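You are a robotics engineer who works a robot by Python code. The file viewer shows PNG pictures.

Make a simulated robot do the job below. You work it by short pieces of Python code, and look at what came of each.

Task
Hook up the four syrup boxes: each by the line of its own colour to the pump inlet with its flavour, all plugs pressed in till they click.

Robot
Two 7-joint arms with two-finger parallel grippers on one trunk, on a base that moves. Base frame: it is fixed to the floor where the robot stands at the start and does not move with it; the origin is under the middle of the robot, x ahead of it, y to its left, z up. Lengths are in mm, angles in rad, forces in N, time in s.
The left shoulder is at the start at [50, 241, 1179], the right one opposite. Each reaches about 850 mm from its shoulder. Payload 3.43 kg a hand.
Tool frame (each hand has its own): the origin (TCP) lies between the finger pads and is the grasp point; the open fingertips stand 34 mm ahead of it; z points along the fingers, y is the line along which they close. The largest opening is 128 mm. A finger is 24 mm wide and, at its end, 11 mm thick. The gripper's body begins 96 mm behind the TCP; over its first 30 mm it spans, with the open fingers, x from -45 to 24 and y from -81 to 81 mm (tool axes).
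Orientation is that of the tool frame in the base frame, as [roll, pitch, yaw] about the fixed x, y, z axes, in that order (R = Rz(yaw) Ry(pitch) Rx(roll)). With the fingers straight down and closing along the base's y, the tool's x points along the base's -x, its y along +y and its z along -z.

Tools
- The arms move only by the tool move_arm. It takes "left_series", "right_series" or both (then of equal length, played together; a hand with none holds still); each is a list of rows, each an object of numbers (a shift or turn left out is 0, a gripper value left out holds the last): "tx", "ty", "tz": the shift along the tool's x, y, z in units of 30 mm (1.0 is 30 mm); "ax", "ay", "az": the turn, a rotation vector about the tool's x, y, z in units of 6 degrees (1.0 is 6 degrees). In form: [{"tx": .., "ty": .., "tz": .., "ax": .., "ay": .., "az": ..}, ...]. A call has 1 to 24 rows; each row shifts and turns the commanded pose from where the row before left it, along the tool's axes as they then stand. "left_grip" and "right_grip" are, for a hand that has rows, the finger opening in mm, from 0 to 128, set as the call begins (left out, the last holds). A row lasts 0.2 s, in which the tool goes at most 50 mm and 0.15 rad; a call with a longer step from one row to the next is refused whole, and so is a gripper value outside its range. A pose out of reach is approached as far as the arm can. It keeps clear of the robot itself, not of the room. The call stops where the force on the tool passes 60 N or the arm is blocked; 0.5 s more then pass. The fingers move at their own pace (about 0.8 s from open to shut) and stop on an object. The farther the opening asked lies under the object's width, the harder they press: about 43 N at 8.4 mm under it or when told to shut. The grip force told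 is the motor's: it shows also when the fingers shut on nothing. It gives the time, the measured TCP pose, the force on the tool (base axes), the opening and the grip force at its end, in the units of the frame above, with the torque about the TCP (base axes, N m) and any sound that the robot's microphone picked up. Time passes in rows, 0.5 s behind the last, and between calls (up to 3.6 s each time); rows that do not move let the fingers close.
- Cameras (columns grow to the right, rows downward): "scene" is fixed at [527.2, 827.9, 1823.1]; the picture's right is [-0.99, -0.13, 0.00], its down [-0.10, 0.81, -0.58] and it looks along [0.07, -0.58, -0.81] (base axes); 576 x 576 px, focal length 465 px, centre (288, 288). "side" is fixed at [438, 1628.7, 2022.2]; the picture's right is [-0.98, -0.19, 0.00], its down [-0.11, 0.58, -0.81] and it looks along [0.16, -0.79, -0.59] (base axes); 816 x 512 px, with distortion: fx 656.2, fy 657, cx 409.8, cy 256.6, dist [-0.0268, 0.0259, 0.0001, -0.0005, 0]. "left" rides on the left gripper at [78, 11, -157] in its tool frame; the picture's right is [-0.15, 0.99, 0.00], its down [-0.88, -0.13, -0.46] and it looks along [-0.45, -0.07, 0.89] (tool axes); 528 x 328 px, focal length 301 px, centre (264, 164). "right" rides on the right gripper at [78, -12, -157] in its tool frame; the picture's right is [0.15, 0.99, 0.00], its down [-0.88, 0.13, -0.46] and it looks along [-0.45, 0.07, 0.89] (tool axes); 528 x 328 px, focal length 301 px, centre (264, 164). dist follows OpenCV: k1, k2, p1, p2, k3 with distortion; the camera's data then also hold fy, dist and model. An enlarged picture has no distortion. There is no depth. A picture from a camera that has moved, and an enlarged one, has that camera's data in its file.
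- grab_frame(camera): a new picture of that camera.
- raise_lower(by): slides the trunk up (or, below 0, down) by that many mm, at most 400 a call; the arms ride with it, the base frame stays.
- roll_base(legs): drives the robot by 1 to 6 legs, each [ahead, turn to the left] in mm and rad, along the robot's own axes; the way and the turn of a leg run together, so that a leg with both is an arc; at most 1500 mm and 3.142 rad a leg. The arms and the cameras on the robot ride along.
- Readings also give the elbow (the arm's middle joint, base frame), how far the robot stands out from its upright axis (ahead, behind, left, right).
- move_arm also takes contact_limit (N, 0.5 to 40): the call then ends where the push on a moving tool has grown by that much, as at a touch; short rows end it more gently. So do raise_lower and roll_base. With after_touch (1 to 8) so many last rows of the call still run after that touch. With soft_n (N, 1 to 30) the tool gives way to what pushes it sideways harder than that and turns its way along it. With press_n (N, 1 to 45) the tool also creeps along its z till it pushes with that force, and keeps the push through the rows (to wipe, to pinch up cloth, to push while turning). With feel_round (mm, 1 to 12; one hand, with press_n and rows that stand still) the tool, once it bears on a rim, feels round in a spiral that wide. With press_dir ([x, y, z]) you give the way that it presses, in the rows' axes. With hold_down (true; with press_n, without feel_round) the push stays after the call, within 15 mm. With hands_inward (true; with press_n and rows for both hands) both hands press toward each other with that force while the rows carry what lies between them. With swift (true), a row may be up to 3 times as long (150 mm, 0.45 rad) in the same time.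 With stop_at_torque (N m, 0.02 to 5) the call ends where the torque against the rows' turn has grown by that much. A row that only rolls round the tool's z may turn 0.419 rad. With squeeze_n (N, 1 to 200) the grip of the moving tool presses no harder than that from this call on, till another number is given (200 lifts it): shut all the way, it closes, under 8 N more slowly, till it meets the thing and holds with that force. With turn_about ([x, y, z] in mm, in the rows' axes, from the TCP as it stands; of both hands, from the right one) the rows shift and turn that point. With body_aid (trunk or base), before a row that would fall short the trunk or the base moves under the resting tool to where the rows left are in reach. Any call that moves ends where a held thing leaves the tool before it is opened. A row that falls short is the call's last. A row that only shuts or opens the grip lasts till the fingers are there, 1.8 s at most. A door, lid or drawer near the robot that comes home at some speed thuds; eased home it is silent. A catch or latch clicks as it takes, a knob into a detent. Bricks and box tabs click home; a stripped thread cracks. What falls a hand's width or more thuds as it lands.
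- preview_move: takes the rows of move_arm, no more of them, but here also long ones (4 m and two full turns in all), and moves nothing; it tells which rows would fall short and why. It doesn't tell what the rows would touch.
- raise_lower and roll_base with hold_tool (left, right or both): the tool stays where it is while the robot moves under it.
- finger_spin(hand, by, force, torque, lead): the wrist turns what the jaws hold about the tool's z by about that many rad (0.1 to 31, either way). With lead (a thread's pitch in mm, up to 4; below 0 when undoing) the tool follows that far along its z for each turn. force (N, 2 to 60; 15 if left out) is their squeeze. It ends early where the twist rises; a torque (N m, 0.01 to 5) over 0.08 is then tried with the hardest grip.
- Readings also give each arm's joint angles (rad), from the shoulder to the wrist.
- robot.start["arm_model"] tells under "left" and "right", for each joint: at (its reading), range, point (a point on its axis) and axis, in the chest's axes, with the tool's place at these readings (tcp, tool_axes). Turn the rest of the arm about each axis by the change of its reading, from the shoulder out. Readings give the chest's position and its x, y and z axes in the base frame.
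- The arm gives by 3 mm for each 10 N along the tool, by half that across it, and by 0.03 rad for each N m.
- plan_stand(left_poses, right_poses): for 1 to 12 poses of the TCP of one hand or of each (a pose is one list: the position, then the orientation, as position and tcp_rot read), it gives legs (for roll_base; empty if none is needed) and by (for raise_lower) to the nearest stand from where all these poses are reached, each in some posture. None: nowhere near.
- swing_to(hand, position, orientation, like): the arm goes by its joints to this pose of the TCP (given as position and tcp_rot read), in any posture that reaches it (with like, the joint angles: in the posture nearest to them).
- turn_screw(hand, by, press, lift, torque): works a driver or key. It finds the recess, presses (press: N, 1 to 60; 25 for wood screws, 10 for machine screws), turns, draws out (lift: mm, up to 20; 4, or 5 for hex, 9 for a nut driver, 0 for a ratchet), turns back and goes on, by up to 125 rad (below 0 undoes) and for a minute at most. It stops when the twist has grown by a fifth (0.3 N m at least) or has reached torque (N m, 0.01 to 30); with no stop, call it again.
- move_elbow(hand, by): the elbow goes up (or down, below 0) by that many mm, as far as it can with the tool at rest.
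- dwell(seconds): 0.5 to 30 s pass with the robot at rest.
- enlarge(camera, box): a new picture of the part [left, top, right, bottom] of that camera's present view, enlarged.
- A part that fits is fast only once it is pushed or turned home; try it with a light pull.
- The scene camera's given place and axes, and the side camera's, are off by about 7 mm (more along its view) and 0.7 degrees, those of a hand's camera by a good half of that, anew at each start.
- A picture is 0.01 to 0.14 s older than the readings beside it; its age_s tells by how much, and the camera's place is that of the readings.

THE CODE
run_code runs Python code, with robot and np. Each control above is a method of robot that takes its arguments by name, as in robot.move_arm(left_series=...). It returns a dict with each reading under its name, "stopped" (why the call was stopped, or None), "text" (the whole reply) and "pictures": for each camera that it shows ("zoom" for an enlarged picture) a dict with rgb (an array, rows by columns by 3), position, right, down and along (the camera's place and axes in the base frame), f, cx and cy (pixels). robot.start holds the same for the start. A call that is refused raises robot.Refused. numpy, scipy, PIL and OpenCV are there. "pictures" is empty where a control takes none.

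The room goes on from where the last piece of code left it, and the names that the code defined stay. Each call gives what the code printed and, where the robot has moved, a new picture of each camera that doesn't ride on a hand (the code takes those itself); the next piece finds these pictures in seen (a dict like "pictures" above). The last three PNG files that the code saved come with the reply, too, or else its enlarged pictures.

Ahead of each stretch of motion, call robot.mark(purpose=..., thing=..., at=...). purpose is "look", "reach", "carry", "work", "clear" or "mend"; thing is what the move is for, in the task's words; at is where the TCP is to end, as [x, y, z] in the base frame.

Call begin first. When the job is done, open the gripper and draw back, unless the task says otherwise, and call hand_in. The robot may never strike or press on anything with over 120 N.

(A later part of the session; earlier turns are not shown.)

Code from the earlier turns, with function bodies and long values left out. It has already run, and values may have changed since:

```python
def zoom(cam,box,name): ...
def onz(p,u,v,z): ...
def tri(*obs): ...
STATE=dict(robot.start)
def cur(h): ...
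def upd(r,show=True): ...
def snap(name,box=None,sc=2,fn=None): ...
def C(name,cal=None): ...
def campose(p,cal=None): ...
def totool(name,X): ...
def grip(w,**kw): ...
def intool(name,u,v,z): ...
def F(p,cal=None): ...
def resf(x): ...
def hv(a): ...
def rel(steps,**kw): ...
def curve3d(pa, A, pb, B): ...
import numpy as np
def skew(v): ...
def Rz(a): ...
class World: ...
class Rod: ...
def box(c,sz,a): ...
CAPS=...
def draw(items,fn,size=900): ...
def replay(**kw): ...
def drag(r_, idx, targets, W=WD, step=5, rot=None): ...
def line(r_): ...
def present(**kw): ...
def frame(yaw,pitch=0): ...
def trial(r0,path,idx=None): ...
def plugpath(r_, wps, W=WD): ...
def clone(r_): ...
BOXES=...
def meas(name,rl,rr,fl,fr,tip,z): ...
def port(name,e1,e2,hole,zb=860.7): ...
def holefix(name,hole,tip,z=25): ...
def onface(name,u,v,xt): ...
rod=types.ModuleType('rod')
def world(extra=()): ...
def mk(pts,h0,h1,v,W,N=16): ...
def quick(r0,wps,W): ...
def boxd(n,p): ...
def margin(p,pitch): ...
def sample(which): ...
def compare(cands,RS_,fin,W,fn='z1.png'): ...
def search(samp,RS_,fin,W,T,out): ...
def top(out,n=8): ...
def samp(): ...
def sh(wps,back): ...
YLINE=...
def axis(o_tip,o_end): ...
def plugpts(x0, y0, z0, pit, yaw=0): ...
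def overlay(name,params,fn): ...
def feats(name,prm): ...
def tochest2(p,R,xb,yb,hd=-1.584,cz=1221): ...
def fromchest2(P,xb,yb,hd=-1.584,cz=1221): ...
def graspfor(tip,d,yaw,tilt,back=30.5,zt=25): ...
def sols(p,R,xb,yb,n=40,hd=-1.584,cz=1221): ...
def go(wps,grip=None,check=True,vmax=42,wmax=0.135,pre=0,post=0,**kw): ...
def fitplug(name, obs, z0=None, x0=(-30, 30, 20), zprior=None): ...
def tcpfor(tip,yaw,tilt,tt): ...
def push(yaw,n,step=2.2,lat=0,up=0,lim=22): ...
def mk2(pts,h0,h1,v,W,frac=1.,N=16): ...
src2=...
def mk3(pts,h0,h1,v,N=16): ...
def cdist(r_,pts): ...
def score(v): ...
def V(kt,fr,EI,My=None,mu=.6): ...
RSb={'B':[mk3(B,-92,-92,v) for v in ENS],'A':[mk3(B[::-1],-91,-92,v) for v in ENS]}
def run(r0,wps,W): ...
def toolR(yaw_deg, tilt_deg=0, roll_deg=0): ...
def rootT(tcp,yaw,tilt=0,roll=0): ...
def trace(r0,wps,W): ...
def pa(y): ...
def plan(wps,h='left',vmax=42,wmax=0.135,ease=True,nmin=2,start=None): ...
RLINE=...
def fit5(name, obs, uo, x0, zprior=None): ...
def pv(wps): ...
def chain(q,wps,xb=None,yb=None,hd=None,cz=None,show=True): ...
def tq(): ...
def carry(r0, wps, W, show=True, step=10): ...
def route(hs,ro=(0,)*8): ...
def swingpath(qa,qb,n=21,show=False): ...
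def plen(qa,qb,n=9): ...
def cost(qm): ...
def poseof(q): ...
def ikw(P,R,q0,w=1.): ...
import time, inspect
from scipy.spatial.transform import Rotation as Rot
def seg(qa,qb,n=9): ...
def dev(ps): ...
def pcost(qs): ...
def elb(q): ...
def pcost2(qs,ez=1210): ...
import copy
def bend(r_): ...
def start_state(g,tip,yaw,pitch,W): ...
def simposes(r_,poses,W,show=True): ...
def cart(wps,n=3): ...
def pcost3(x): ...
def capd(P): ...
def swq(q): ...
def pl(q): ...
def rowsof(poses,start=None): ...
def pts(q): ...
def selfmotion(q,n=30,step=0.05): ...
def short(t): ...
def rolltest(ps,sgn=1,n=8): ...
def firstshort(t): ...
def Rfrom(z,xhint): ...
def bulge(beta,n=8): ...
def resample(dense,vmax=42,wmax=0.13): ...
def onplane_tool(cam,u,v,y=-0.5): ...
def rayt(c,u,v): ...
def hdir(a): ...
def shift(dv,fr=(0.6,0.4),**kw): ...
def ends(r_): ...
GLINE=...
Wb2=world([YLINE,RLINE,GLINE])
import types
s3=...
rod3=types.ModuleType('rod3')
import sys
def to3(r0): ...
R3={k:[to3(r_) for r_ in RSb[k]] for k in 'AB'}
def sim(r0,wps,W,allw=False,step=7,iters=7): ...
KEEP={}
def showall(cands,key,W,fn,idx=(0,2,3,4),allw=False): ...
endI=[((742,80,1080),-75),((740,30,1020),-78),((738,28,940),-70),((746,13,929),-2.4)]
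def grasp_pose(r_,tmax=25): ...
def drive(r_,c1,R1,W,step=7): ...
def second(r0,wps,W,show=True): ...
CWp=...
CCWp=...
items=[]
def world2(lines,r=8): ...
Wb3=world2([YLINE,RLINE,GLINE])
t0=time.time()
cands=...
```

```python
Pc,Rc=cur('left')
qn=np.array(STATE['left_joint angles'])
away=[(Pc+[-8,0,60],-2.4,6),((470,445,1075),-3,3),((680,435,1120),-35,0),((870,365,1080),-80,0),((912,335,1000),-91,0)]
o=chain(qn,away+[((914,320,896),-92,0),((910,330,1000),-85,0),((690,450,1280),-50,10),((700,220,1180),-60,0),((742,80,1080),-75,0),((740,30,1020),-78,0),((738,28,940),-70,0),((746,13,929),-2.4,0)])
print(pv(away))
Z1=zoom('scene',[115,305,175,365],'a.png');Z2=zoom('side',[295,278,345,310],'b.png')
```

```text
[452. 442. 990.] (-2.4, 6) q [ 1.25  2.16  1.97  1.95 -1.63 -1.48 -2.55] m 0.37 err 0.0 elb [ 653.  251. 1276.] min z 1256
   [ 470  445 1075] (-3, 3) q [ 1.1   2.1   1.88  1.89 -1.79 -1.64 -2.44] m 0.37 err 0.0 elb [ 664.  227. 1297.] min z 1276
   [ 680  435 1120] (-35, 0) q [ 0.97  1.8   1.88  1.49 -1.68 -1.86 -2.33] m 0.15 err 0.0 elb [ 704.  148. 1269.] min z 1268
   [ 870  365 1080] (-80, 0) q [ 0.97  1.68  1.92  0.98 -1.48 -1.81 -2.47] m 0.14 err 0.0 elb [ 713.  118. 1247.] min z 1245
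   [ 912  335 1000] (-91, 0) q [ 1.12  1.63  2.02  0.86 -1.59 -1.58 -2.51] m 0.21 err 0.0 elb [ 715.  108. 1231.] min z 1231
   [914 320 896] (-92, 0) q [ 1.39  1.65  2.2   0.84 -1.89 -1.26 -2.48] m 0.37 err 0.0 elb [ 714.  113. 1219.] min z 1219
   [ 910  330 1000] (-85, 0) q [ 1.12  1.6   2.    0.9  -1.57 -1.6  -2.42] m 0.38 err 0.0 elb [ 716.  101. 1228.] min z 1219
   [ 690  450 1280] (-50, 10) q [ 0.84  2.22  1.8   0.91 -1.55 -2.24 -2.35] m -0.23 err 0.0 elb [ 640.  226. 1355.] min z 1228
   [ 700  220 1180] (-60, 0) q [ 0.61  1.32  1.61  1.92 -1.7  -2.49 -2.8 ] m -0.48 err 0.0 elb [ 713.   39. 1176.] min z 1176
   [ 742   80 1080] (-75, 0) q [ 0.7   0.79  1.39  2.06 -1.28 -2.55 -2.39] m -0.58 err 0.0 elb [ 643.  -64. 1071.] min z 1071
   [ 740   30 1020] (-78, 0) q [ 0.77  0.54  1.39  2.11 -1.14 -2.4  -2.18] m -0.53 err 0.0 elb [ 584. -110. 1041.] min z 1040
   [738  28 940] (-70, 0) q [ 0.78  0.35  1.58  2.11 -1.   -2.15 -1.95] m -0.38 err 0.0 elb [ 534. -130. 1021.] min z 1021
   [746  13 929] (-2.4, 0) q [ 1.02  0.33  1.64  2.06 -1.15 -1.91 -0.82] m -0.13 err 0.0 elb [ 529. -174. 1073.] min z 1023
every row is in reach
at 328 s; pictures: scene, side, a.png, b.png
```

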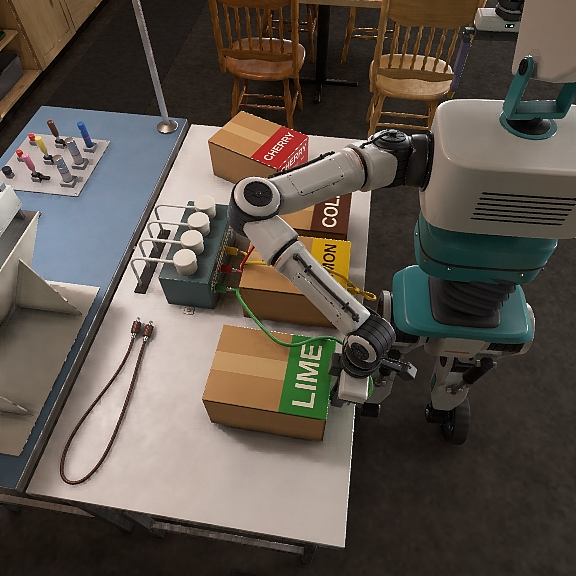

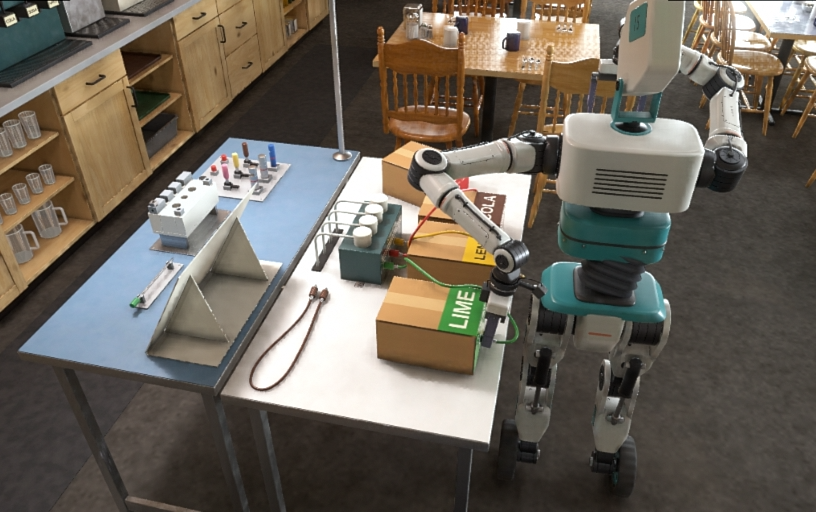

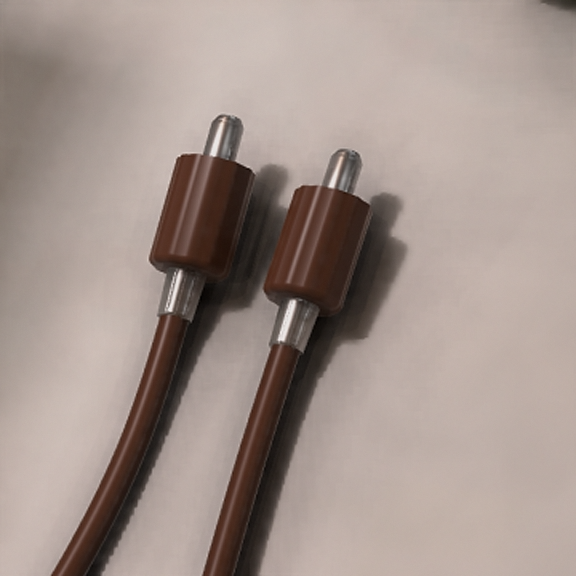

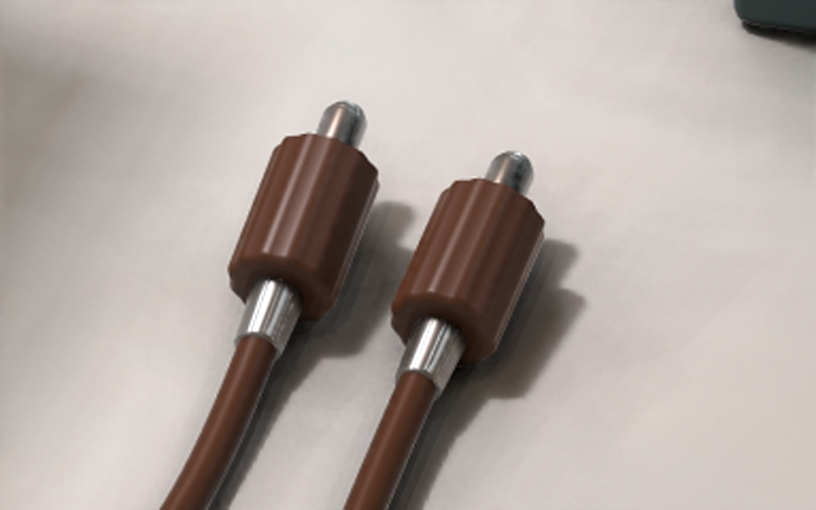

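```python
def wp2poses(wps): return [(np.array(w[0],float),toolR(*w[1:])) for w in wps]
def pvw(wps): return robot.preview_move(left_series=rowsof(wp2poses(wps)))['text']
for top_ in [((690,450,1280),-50,10),((690,450,1280),-50,0),((700,430,1260),-52,0)]:
    print(top_,pvw(away+[((914,320,896),-92,0),((910,330,1000),-85,0),top_,((700,220,1180),-60,0),((742,80,1080),-75,0),((740,30,1020),-78,0),((738,28,940),-70,0),((746,13,929),-2.4,0)]))
```

```text
((690, 450, 1280), -50, 10) left hand would fall short: row 9, 10, 11, 12, 13 (row 9: joint 3, 6 at its end (1 is at the shoulder); short by 179.0 mm and 0.175 rad; another posture of the arm reaches the last pose; with body_aid the robot looks for a place from which the rows are in reach)
((690, 450, 1280), -50, 0) left hand would fall short: row 9, 10, 11, 12, 13 (row 9: joint 3, 6 at its end (1 is at the shoulder); short by 164.0 mm and 0.122 rad; another posture of the arm reaches the last pose; with body_aid the robot looks for a place from which the rows are in reach)
((700, 430, 1260), -52, 0) left hand would fall short: row 9, 10, 11, 12, 13 (row 9: joint 3, 6 at its end (1 is at the shoulder); short by 159.0 mm and 0.105 rad; another posture of the arm reaches the last pose; with body_aid the robot looks for a place from which the rows are in reach)
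at 328 s; pictures: scene, side
```

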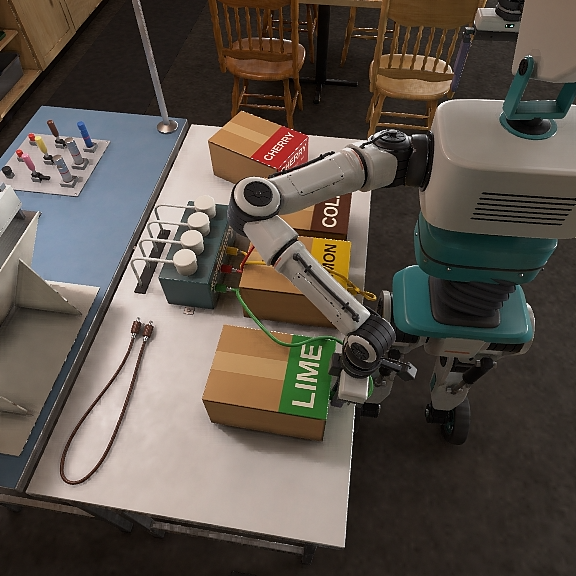

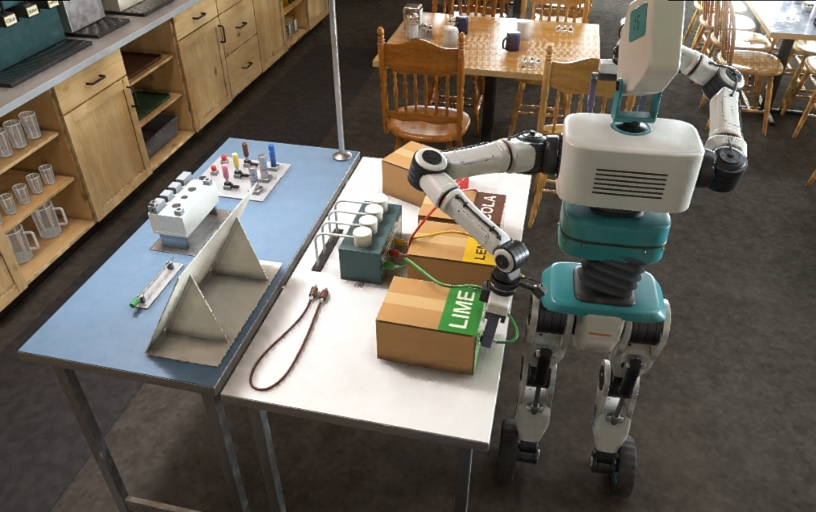

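```python
pick=[((914,320,896),-92,0),((910,330,1000),-85,0)]
endI=[((742,80,1075),-75,0),((740,30,1020),-78,0),((738,28,940),-70,0),((746,13,929),-2.4,0)]
routes={'g1':[((690,450,1270),-50,5),((715,370,1120),-60,0),((738,220,1090),-70,0)],
        'g2':[((700,470,1220),-50,5),((720,380,1110),-60,0),((738,220,1090),-70,0)],
        'g3':[((700,480,1140),-45,0),((720,380,1100),-60,0),((738,220,1090),-70,0)]}
for k,v in routes.items(): print(k,pvw(away+pick+v+endI)[:160])
t0=time.time()
showall({k:pick[1:]+v+endI for k,v in list(routes.items())[:2]},'B',Wb3,'z1.png',idx=(0,2,3,4),allw=True);print(time.time()-t0)
```

```text
g1 every row is in reach
g2 every row is in reach
g3 every row is in reach
g1 red 0 [950, 287, 870] y-99 p0 | [939, 484, 865] y-26 p-16 | [940, 486, 868] y-23 p-4 | [952, 489, 865] y-7 p-18 | [940, 593, 864] y23 p-29 | [968, 547, 864] y40 p-21 | [969, 543, 864] y45 p-20 | [974, 546, 866] y56 p-12 | [976, 546, 866] y55 p-12
g1 red 2 [947, 288, 869] y-83 p0 | [758, 494, 864] y-32 p-42 | [799, 479, 864] y-26 p-29 | [914, 471, 864] y-5 p-22 | [925, 562, 863] y20 p-32 | [948, 493, 864] y41 p-20 | [946, 493, 864] y49 p-21 | [945, 491, 866] y55 p-14 | [945, 489, 866] y55 p-14
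g1 red 3 [953, 285, 870] y-89 p0 | [864, 446, 864] y-31 p-24 | [866, 447, 868] y-25 p-7 | [920, 434, 865] y-16 p-16 | [925, 481, 864] y-15 p-23 | [896, 624, 864] y23 p-26 | [844, 679, 864] y47 p-28 | [722, 701, 874] y93 p-33 | [722, 703, 877] y93 p-32
g1 red 4 [947, 289, 869] y-90 p0 | [874, 470, 864] y-29 p-25 | [876, 471, 867] y-23 p-11 | [894, 471, 864] y-10 p-20 | [912, 548, 864] y6 p-28 | [837, 674, 864] y49 p-30 | [771, 698, 864] y74 p-32 | [716, 693, 881] y94 p-33 | [718, 694, 884] y93 p-32
g2 blue 0 [950, 287, 870] y-99 p0 | [935, 471, 867] y-34 p-9 | [936, 473, 868] y-28 p-4 | [953, 477, 865] y-10 p-18 | [955, 530, 864] y2 p-30 | [969, 521, 864] y35 p-22 | [977, 507, 864] y38 p-22 | [993, 513, 866] y49 p-13 | [996, 514, 866] y48 p-13
g2 blue 2 [947, 288, 869] y-83 p0 | [790, 487, 864] y-35 p-31 | [816, 464, 864] y-28 p-23 | [928, 415, 864] y-16 p-21 | [977, 515, 864] y-2 p-23 | [976, 540, 866] y48 p-15 | [976, 516, 866] y46 p-13 | [978, 510, 868] y53 p-6 | [980, 509, 868] y52 p-6
g2 blue 3 [953, 285, 870] y-89 p0 | [873, 428, 865] y-37 p-16 | [873, 431, 868] y-30 p-4 | [919, 416, 866] y-21 p-15 | [953, 489, 864] y-12 p-24 | [953, 524, 865] y41 p-18 | [953, 524, 865] y48 p-16 | [953, 525, 867] y58 p-8 | [953, 525, 867] y58 p-8
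g2 blue 4 [947, 289, 869] y-90 p0 | [885, 457, 865] y-35 p-17 | [885, 463, 867] y-27 p-8 | [903, 461, 865] y-11 p-20 | [923, 552, 864] y7 p-27 | [842, 668, 863] y53 p-32 | [780, 690, 864] y76 p-34 | [729, 697, 878] y93 p-33 | [756, 675, 863] y86 p-33
71.63107538223267
at 328 s; pictures: scene, side, z1.png
```

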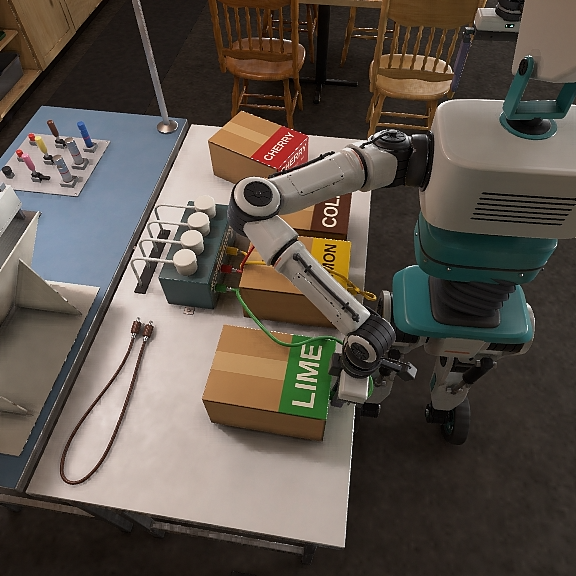

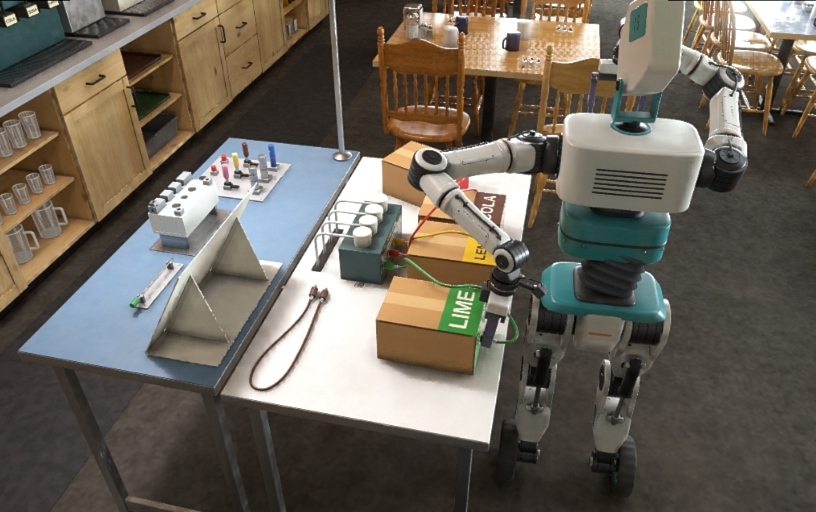

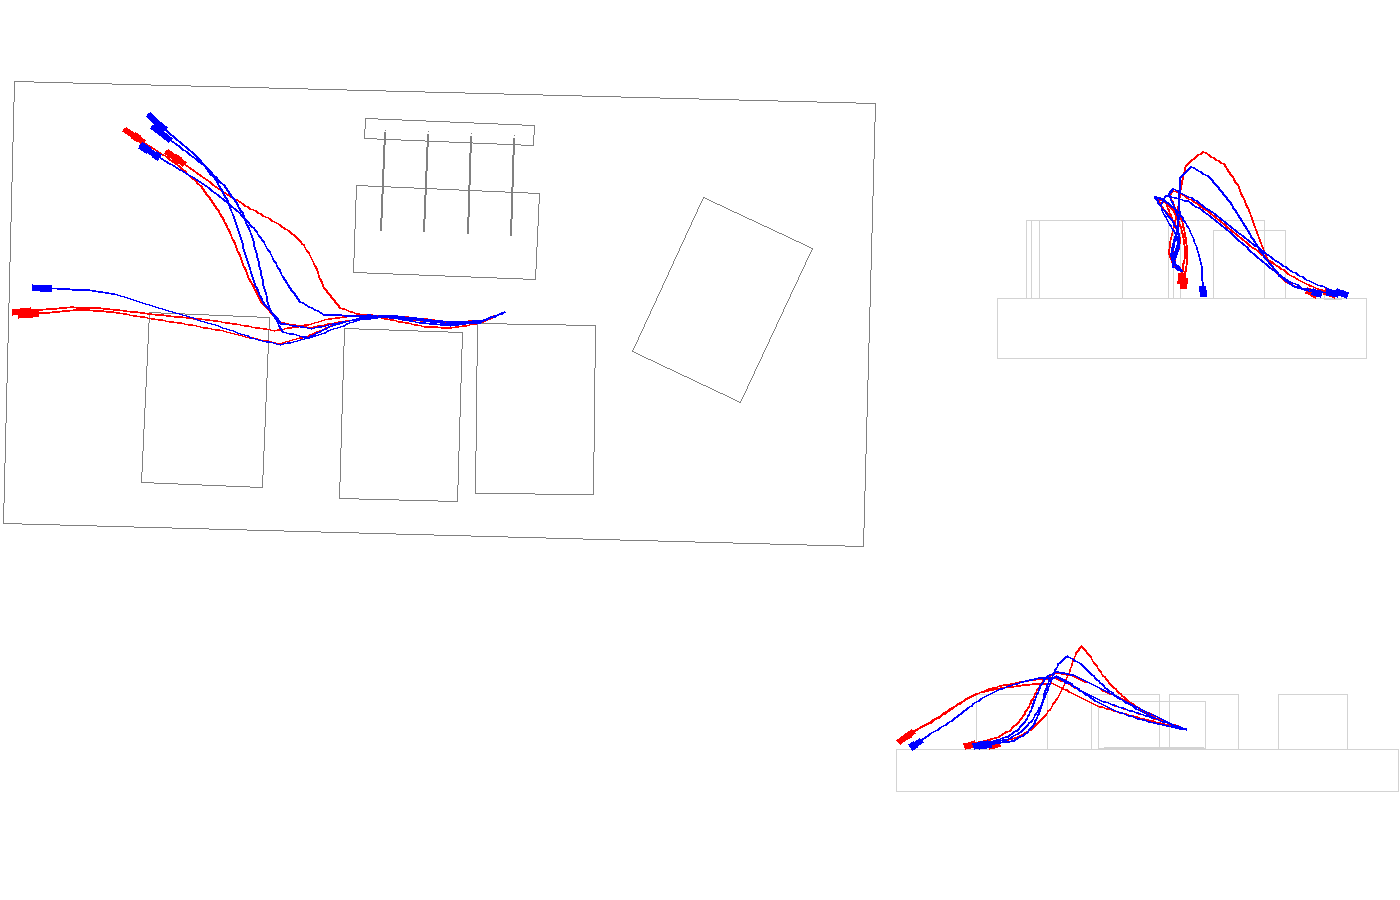

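```python
robot.mark(purpose='clear',thing='green line plug in the LIME box port',at=[470,445,1075])
Pc,Rc=cur('left')
go([(Pc+[-1,0,0],-2.8,7),(Pc+[-9,0,60],-2.8,6),((470,445,1075),-3,3)],grip=28,pre=1)
robot.mark(purpose='reach',thing='first plug of the brown (cola) line',at=[913,320,896])
go([((680,435,1110),-35,0),((860,368,1070),-80,0),((911,335,985),-91,0)])
snap('b0',None,2,'a.png')
snap('b1',[215,60,335,150],2,'b.png')
```

```text
t 330.9 stop None L [464.8, 444.1, 1074.7] [3.135, 0.044, 3.098] F [0.9, -0.1, -0.2] Tq [0.01, 0.01, 0.0] w 28.7 0.0
   q [1.127, 2.105, 1.843, 1.883, -1.784, -1.642, -2.443] elb [662.0, 228.8, 1292.1] base [165.3, 117.0, -1.563] chest [164.7, 112.8, 1222.8]
   * left joints allow a turn about the tool's z of [0.524, -5.411]
   * stops so far 1
t 334.4 stop None L [909.0, 337.3, 983.3] [-3.141, 0.006, 1.549] F [0.1, 0.3, -1.1] Tq [0.0, 0.02, -0.02] w 28.7 0.0
   q [1.248, 1.648, 1.958, 0.848, -1.628, -1.545, -2.52] elb [712.4, 109.8, 1229.3] base [165.3, 117.0, -1.563] chest [164.9, 111.8, 1222.3]
   * left joints allow a turn about the tool's z of [0.349, -5.411]
   * stops so far 1
at 334 s; pictures: scene, side, a.png, b.png
```

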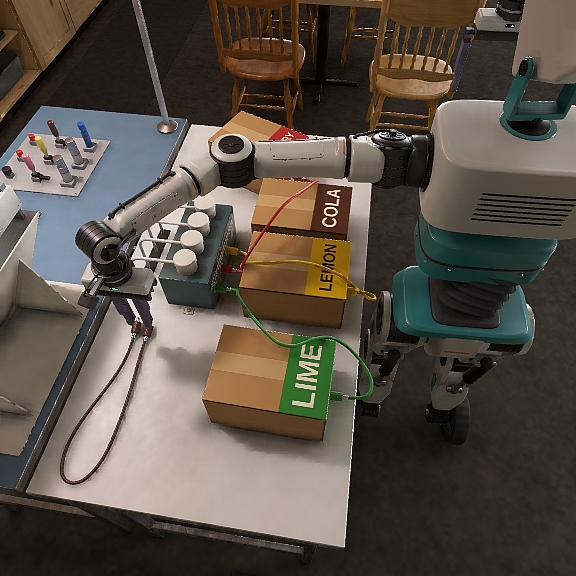

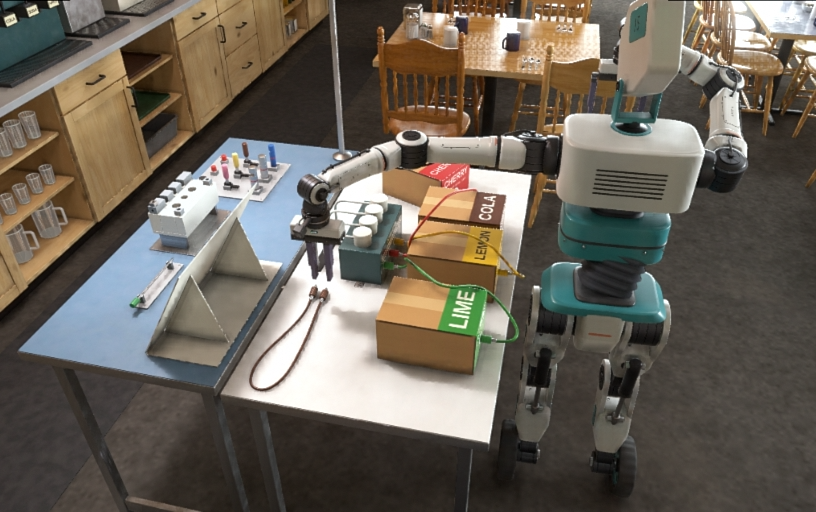

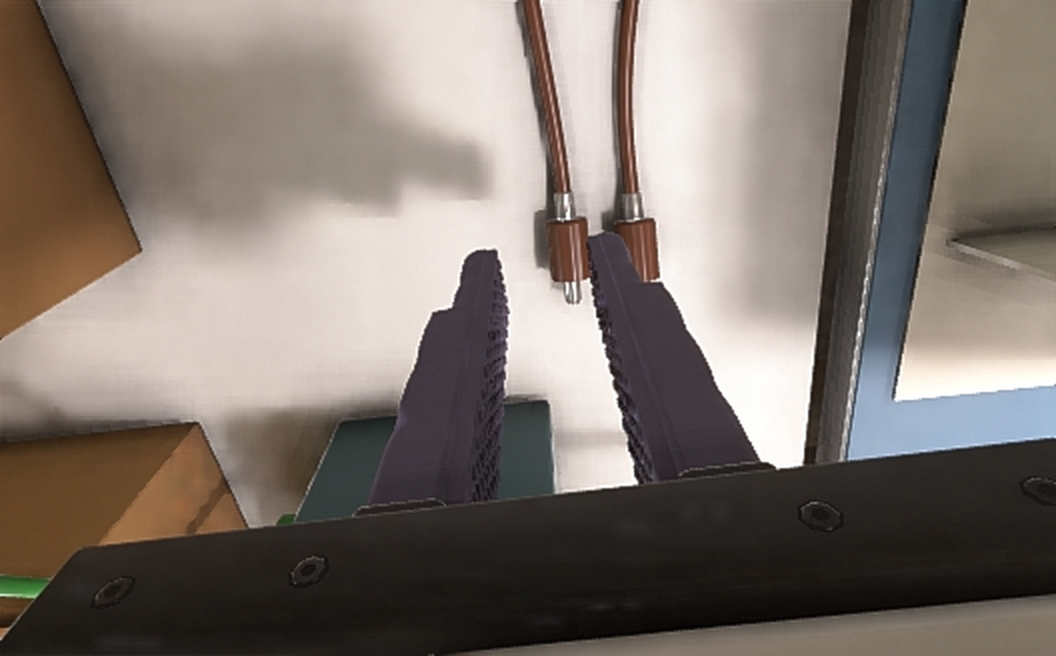

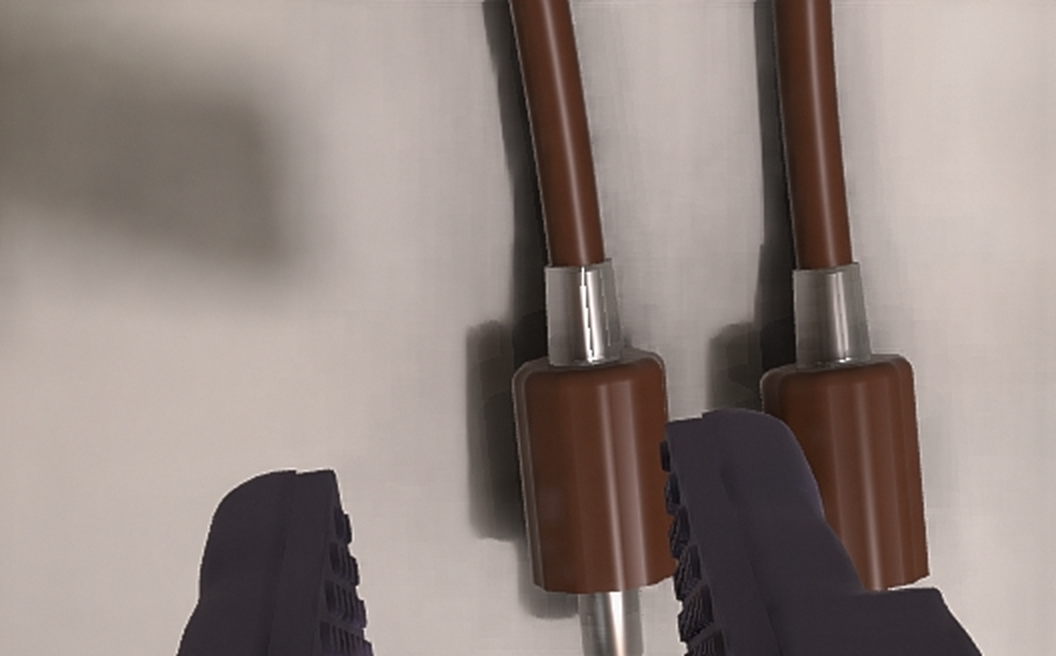

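```python
snap('b2',[245,85,345,160],2,'b.png')
```

```text
at 334 s; pictures: b.png
```

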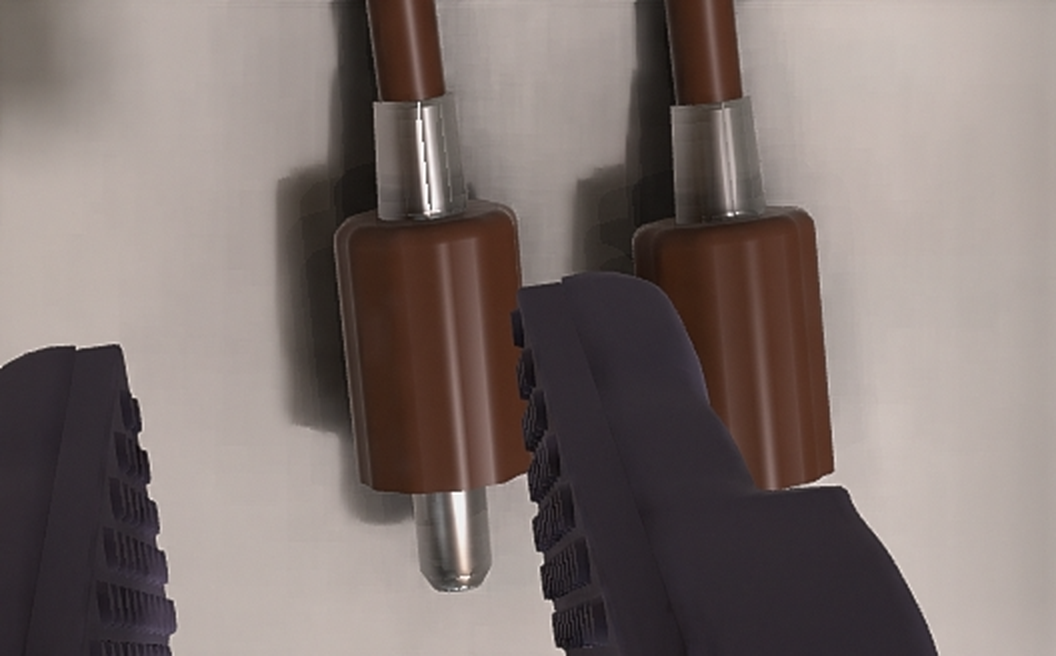

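```python
c=C('b2')
for nm,a,s,h in [('Btip',(347,155),(514,163),(456,584)),('Bend',(287,345),(420,377),(414,97)),('Aend',(174,315),(256,341),(711,99))]:
    print(nm,tri((F(Z1),*a),(F(Z2),*s),(c,*h)),tri((F(Z2),*s),(c,*h)))
for z in (868,872,875): print(z,onz(c,456,584,z),onz(c,414,97,z),onz(c,711,99,z))
print(onz(c,521,260,871),onz(c,634,260,871),onz(c,338,260,871))
```

```text
Btip (array([917.46, 288.36, 871.68]), [0.3, 0.2, 0.3]) (array([917.55, 288.23, 871.76]), [0.2, 0.2])
Bend (array([919.52, 340.43, 865.51]), [1.0, 0.5, 1.3]) (array([919.8 , 341.17, 866.41]), [0.8, 0.8])
Aend (array([950.36, 334.79, 864.07]), [1.0, 0.3, 1.0]) (array([950.57, 335.6 , 865.02]), [0.5, 0.5])
868 [917.44 286.34 868.  ] [920.45 341.94 868.  ] [950.62 336.62 868.  ]
872 [917.41 288.24 872.  ] [920.37 343.02 872.  ] [950.09 337.78 872.  ]
875 [917.38 289.67 875.  ] [920.31 343.83 875.  ] [949.69 338.65 875.  ]
[929.07 323.8  871.  ] [940.76 321.81 871.  ] [910.14 327.   871.  ]
at 334 s; pictures: none, as the robot has not moved
```

```python
tipB=np.array([917.6,288.5,873.6]);dB=np.array([np.cos(np.radians(-93))*np.cos(.11),np.sin(np.radians(-93))*np.cos(.11),np.sin(.11)])
Pg,Rg=graspfor(tipB,dB,-93,6);Pg=Pg+[-3.0,0,0.5];print(Pg)
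go([(Pg+[0,3,50],-93,5),(Pg+[0,0,22],-93,6)],vmax=30)
snap('b3',[215,95,335,215],2,'a.png')
```

```text
[916.32 321.38 895.61]
t 335.8 stop None L [916.9, 321.8, 917.2] [3.139, 0.102, 1.519] F [0.7, -0.6, 0.4] Tq [0.02, 0.02, 0.02] w 28.7 0.1
   q [1.494, 1.751, 2.072, 0.691, -1.85, -1.393, -2.47] elb [708.2, 140.1, 1222.2] base [165.3, 117.0, -1.563] chest [165.9, 111.8, 1225.5]
   * left joints allow a turn about the tool's z of [0.524, -5.411]
   * stops so far 1
at 336 s; pictures: scene, side, a.png
```

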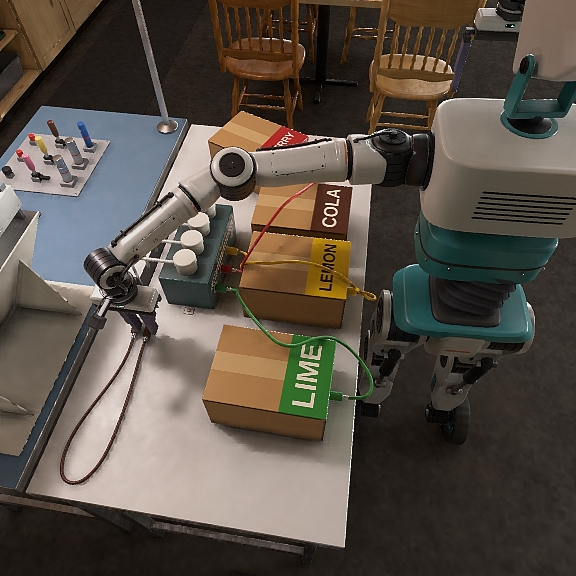

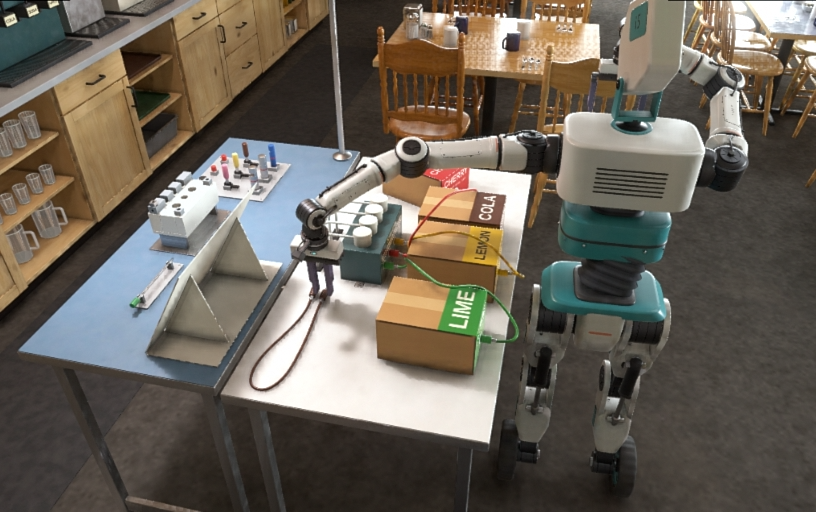

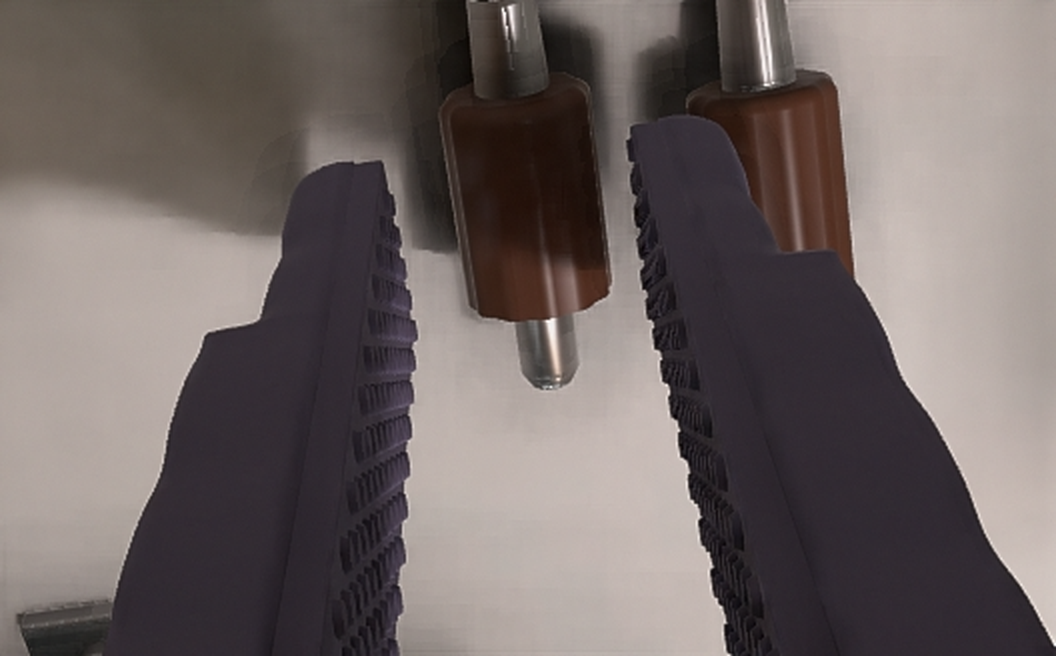

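```python
c=C('b3');Pc,Rc=cur('left')
for nm,uv,z in [('Bleft',(452,200),871),('Bright',(603,200),871),('Aleft',(686,110),870),('Aright',(846,200),871),('tip',(549,380),873.6),('end',(505,0),868)]:
    X=onz(c,*uv,z);print(nm,X,Rc.T@(X-Pc))
```

```text
Bleft [909.21 317.94 871.  ] [ 0.48 -7.6  46.37]
Bright [928.41 313.93 871.  ] [-2.52 11.78 46.73]
Aleft [940.64 323.8  870.  ] [ 8.01 23.48 46.69]
Aright [959.49 307.44 871.  ] [-7.37 43.15 47.31]
tip [916.98 289.64 873.6 ] [-27.51   1.63  46.65]
end [920.76 341.88 868.  ] [25.16  2.7  46.89]
at 336 s; pictures: none, as the robot has not moved
```

```python
rw=[dict(tx=1.5/30,ty=-1.4/30,tz=2/30),dict(tx=1.0/30,tz=5/30),dict(tx=0.3/30,tz=5/30),dict(tz=4.5/30),dict(tz=3.7/30)]
r=robot.move_arm(left_series=rw,contact_limit=5);upd(r)
snap('b4',[215,115,335,205],2,'a.png')
```

```text
t 337.3 stop None L [916.8, 320.0, 898.3] [3.139, 0.102, 1.519] F [-0.4, 0.2, -0.2] Tq [0.02, 0.0, 0.04] w 28.7 0.0
   q [1.564, 1.763, 2.077, 0.684, -1.904, -1.342, -2.464] elb [708.8, 143.9, 1215.6] base [165.3, 117.0, -1.563] chest [165.9, 111.8, 1225.5]
   * left joints allow a turn about the tool's z of [0.524, -5.411]
   * stops so far 1
at 337 s; pictures: scene, side, a.png
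```

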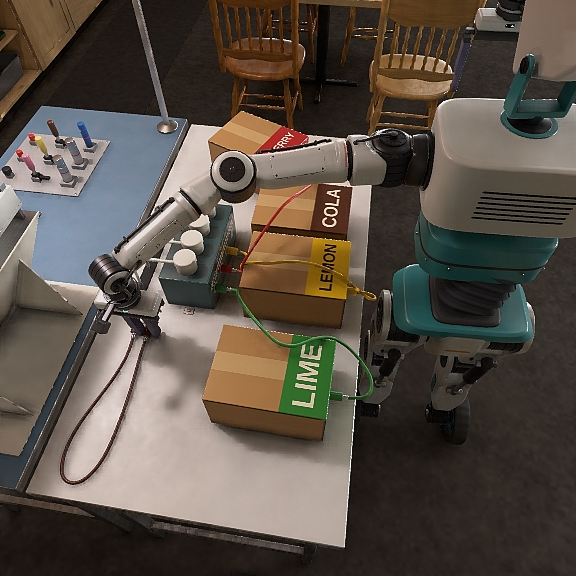

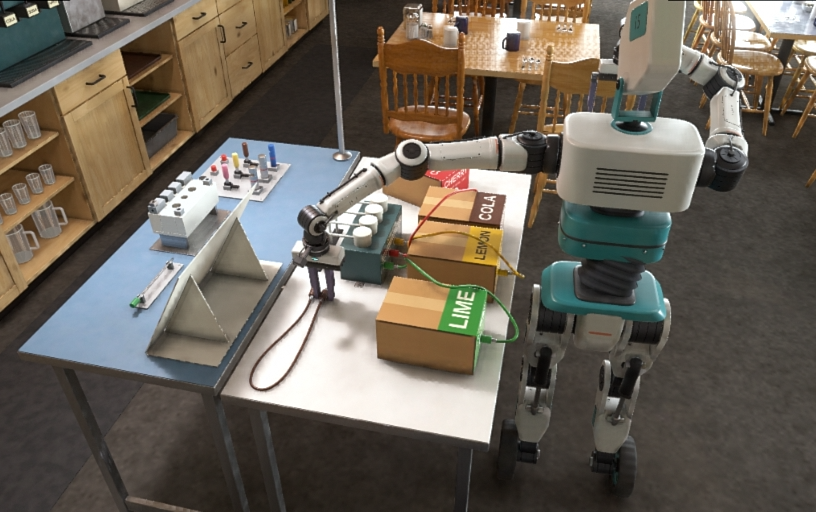

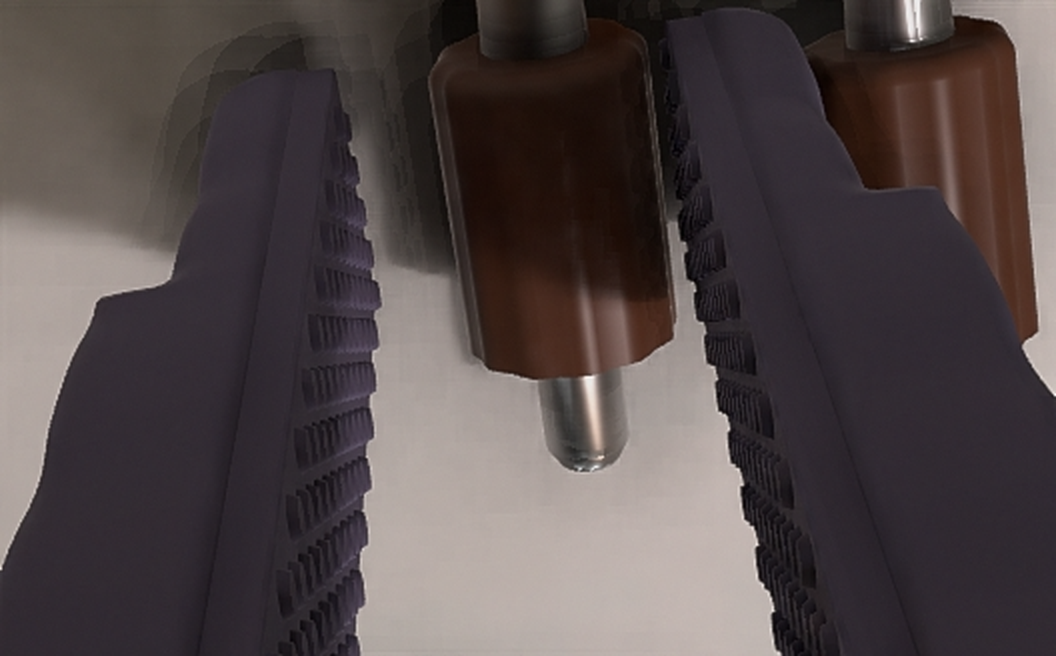

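```python
r=robot.move_arm(left_series=[dict(tx=0.8/30,tz=1.5/30),{},{}],left_grip=0);upd(r)
snap('b5',[215,115,335,205],2,'a.png')
```

```text
t 337.9 stop None L [916.5, 320.5, 897.3] [3.139, 0.102, 1.519] F [-0.5, -0.3, 0.8] Tq [0.0, -0.01, -0.03] w 17.5 42.9
   q [1.576, 1.77, 2.075, 0.668, -1.915, -1.339, -2.456] elb [707.7, 145.1, 1215.3] base [165.3, 117.0, -1.563] chest [165.9, 111.8, 1225.5]
   * left_mean force [-0.1, 0.27, -0.45]
   * right_mean force [-0.01, 0.05, -0.13]
   * left joints allow a turn about the tool's z of [0.524, -5.411]
   * stops so far 1
at 338 s; pictures: scene, side, a.png
```

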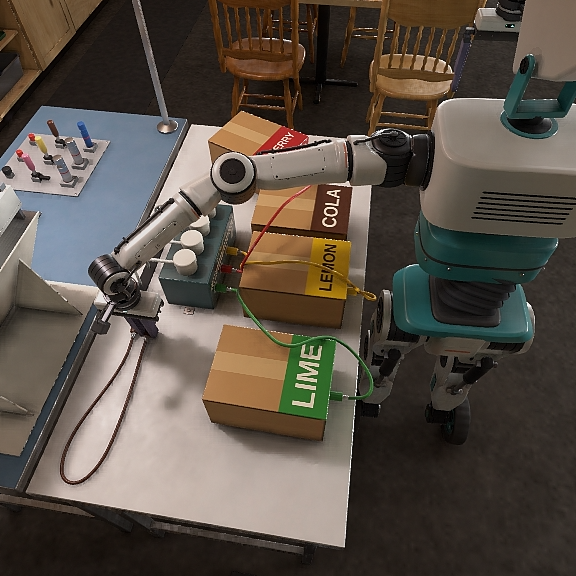

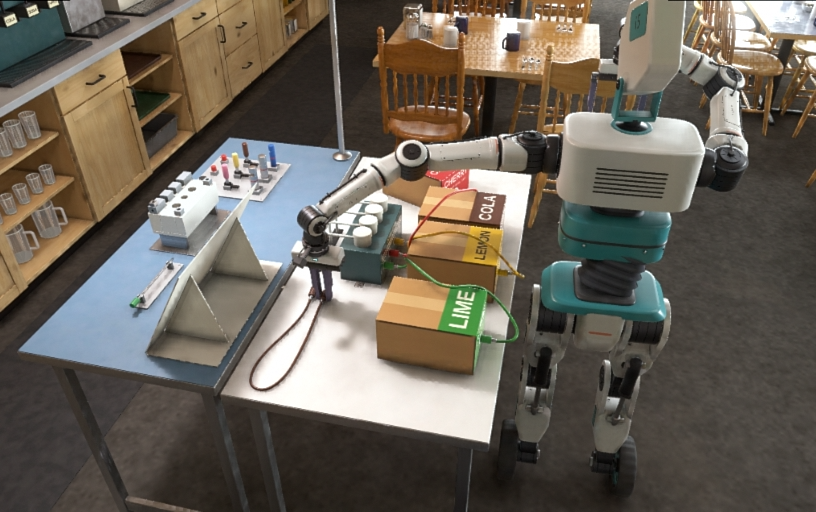

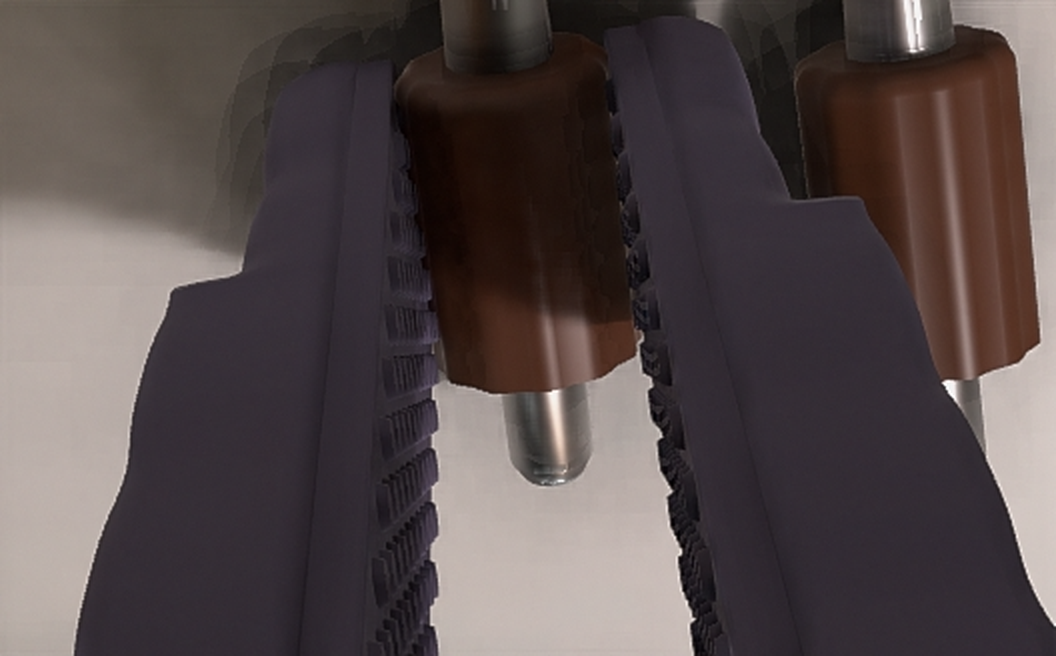

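```python
robot.mark(purpose='carry',thing='brown line plug to the COLA pump inlet',at=[738,13,929])
up1=[((910,330,1000),-85,2),((690,450,1270),-50,5)]
t_=pvw(up1+routes['g1'][1:]+endI);print(t_)
if 'every row' in t_:
    go(up1,vmax=36)
    snap('b6',None,2,'a.png')
```

```text
every row is in reach
t 341.3 stop None L [689.3, 449.9, 1270.2] [-3.136, 0.088, 2.27] F [-0.1, 0.4, -0.3] Tq [-0.08, -0.03, -0.02] w 17.5 43.2
   q [0.588, 2.248, 2.327, 0.955, -1.92, -2.021, -2.344] elb [637.3, 191.5, 1387.6] base [165.3, 117.0, -1.563] chest [164.0, 112.1, 1222.9]
   * left joints allow a turn about the tool's z of [0.698, -5.236]
   * stops so far 1
at 341 s; pictures: scene, side, a.png
```

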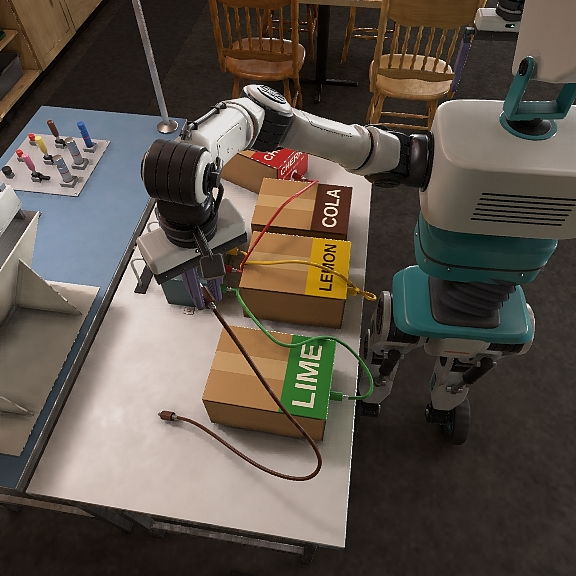

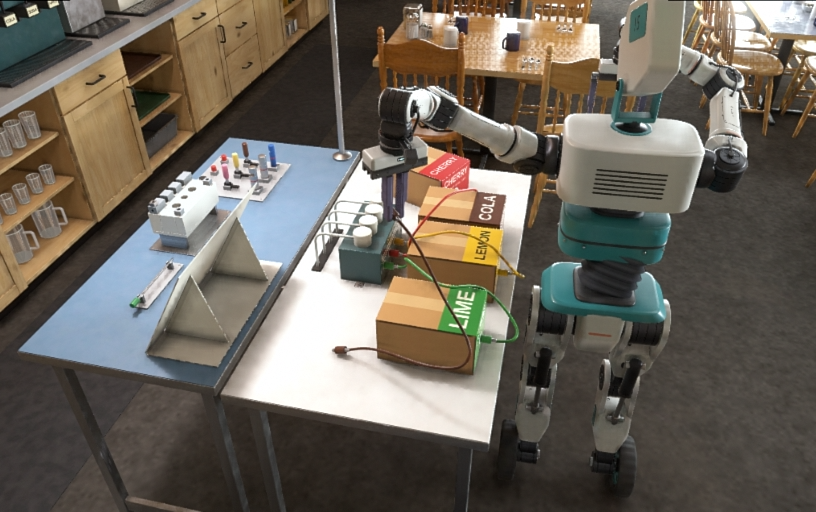

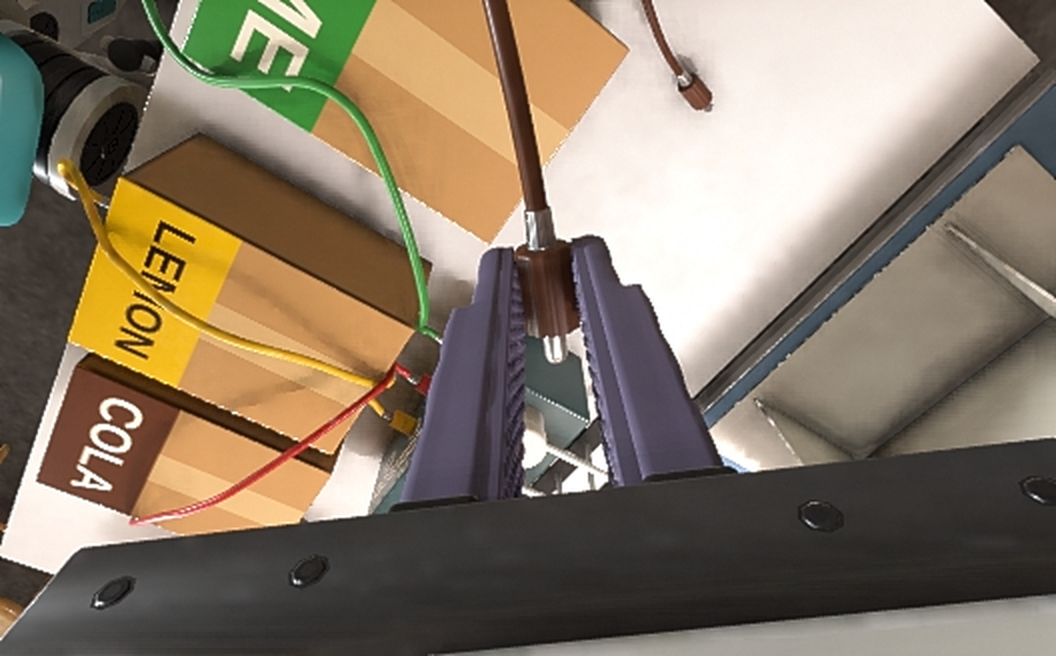

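```python
Z1=zoom('scene',[145,290,345,490],'a.png');Z2=zoom('side',[310,205,510,385],'b.png')
```

```text
at 341 s; pictures: a.png, b.png
```

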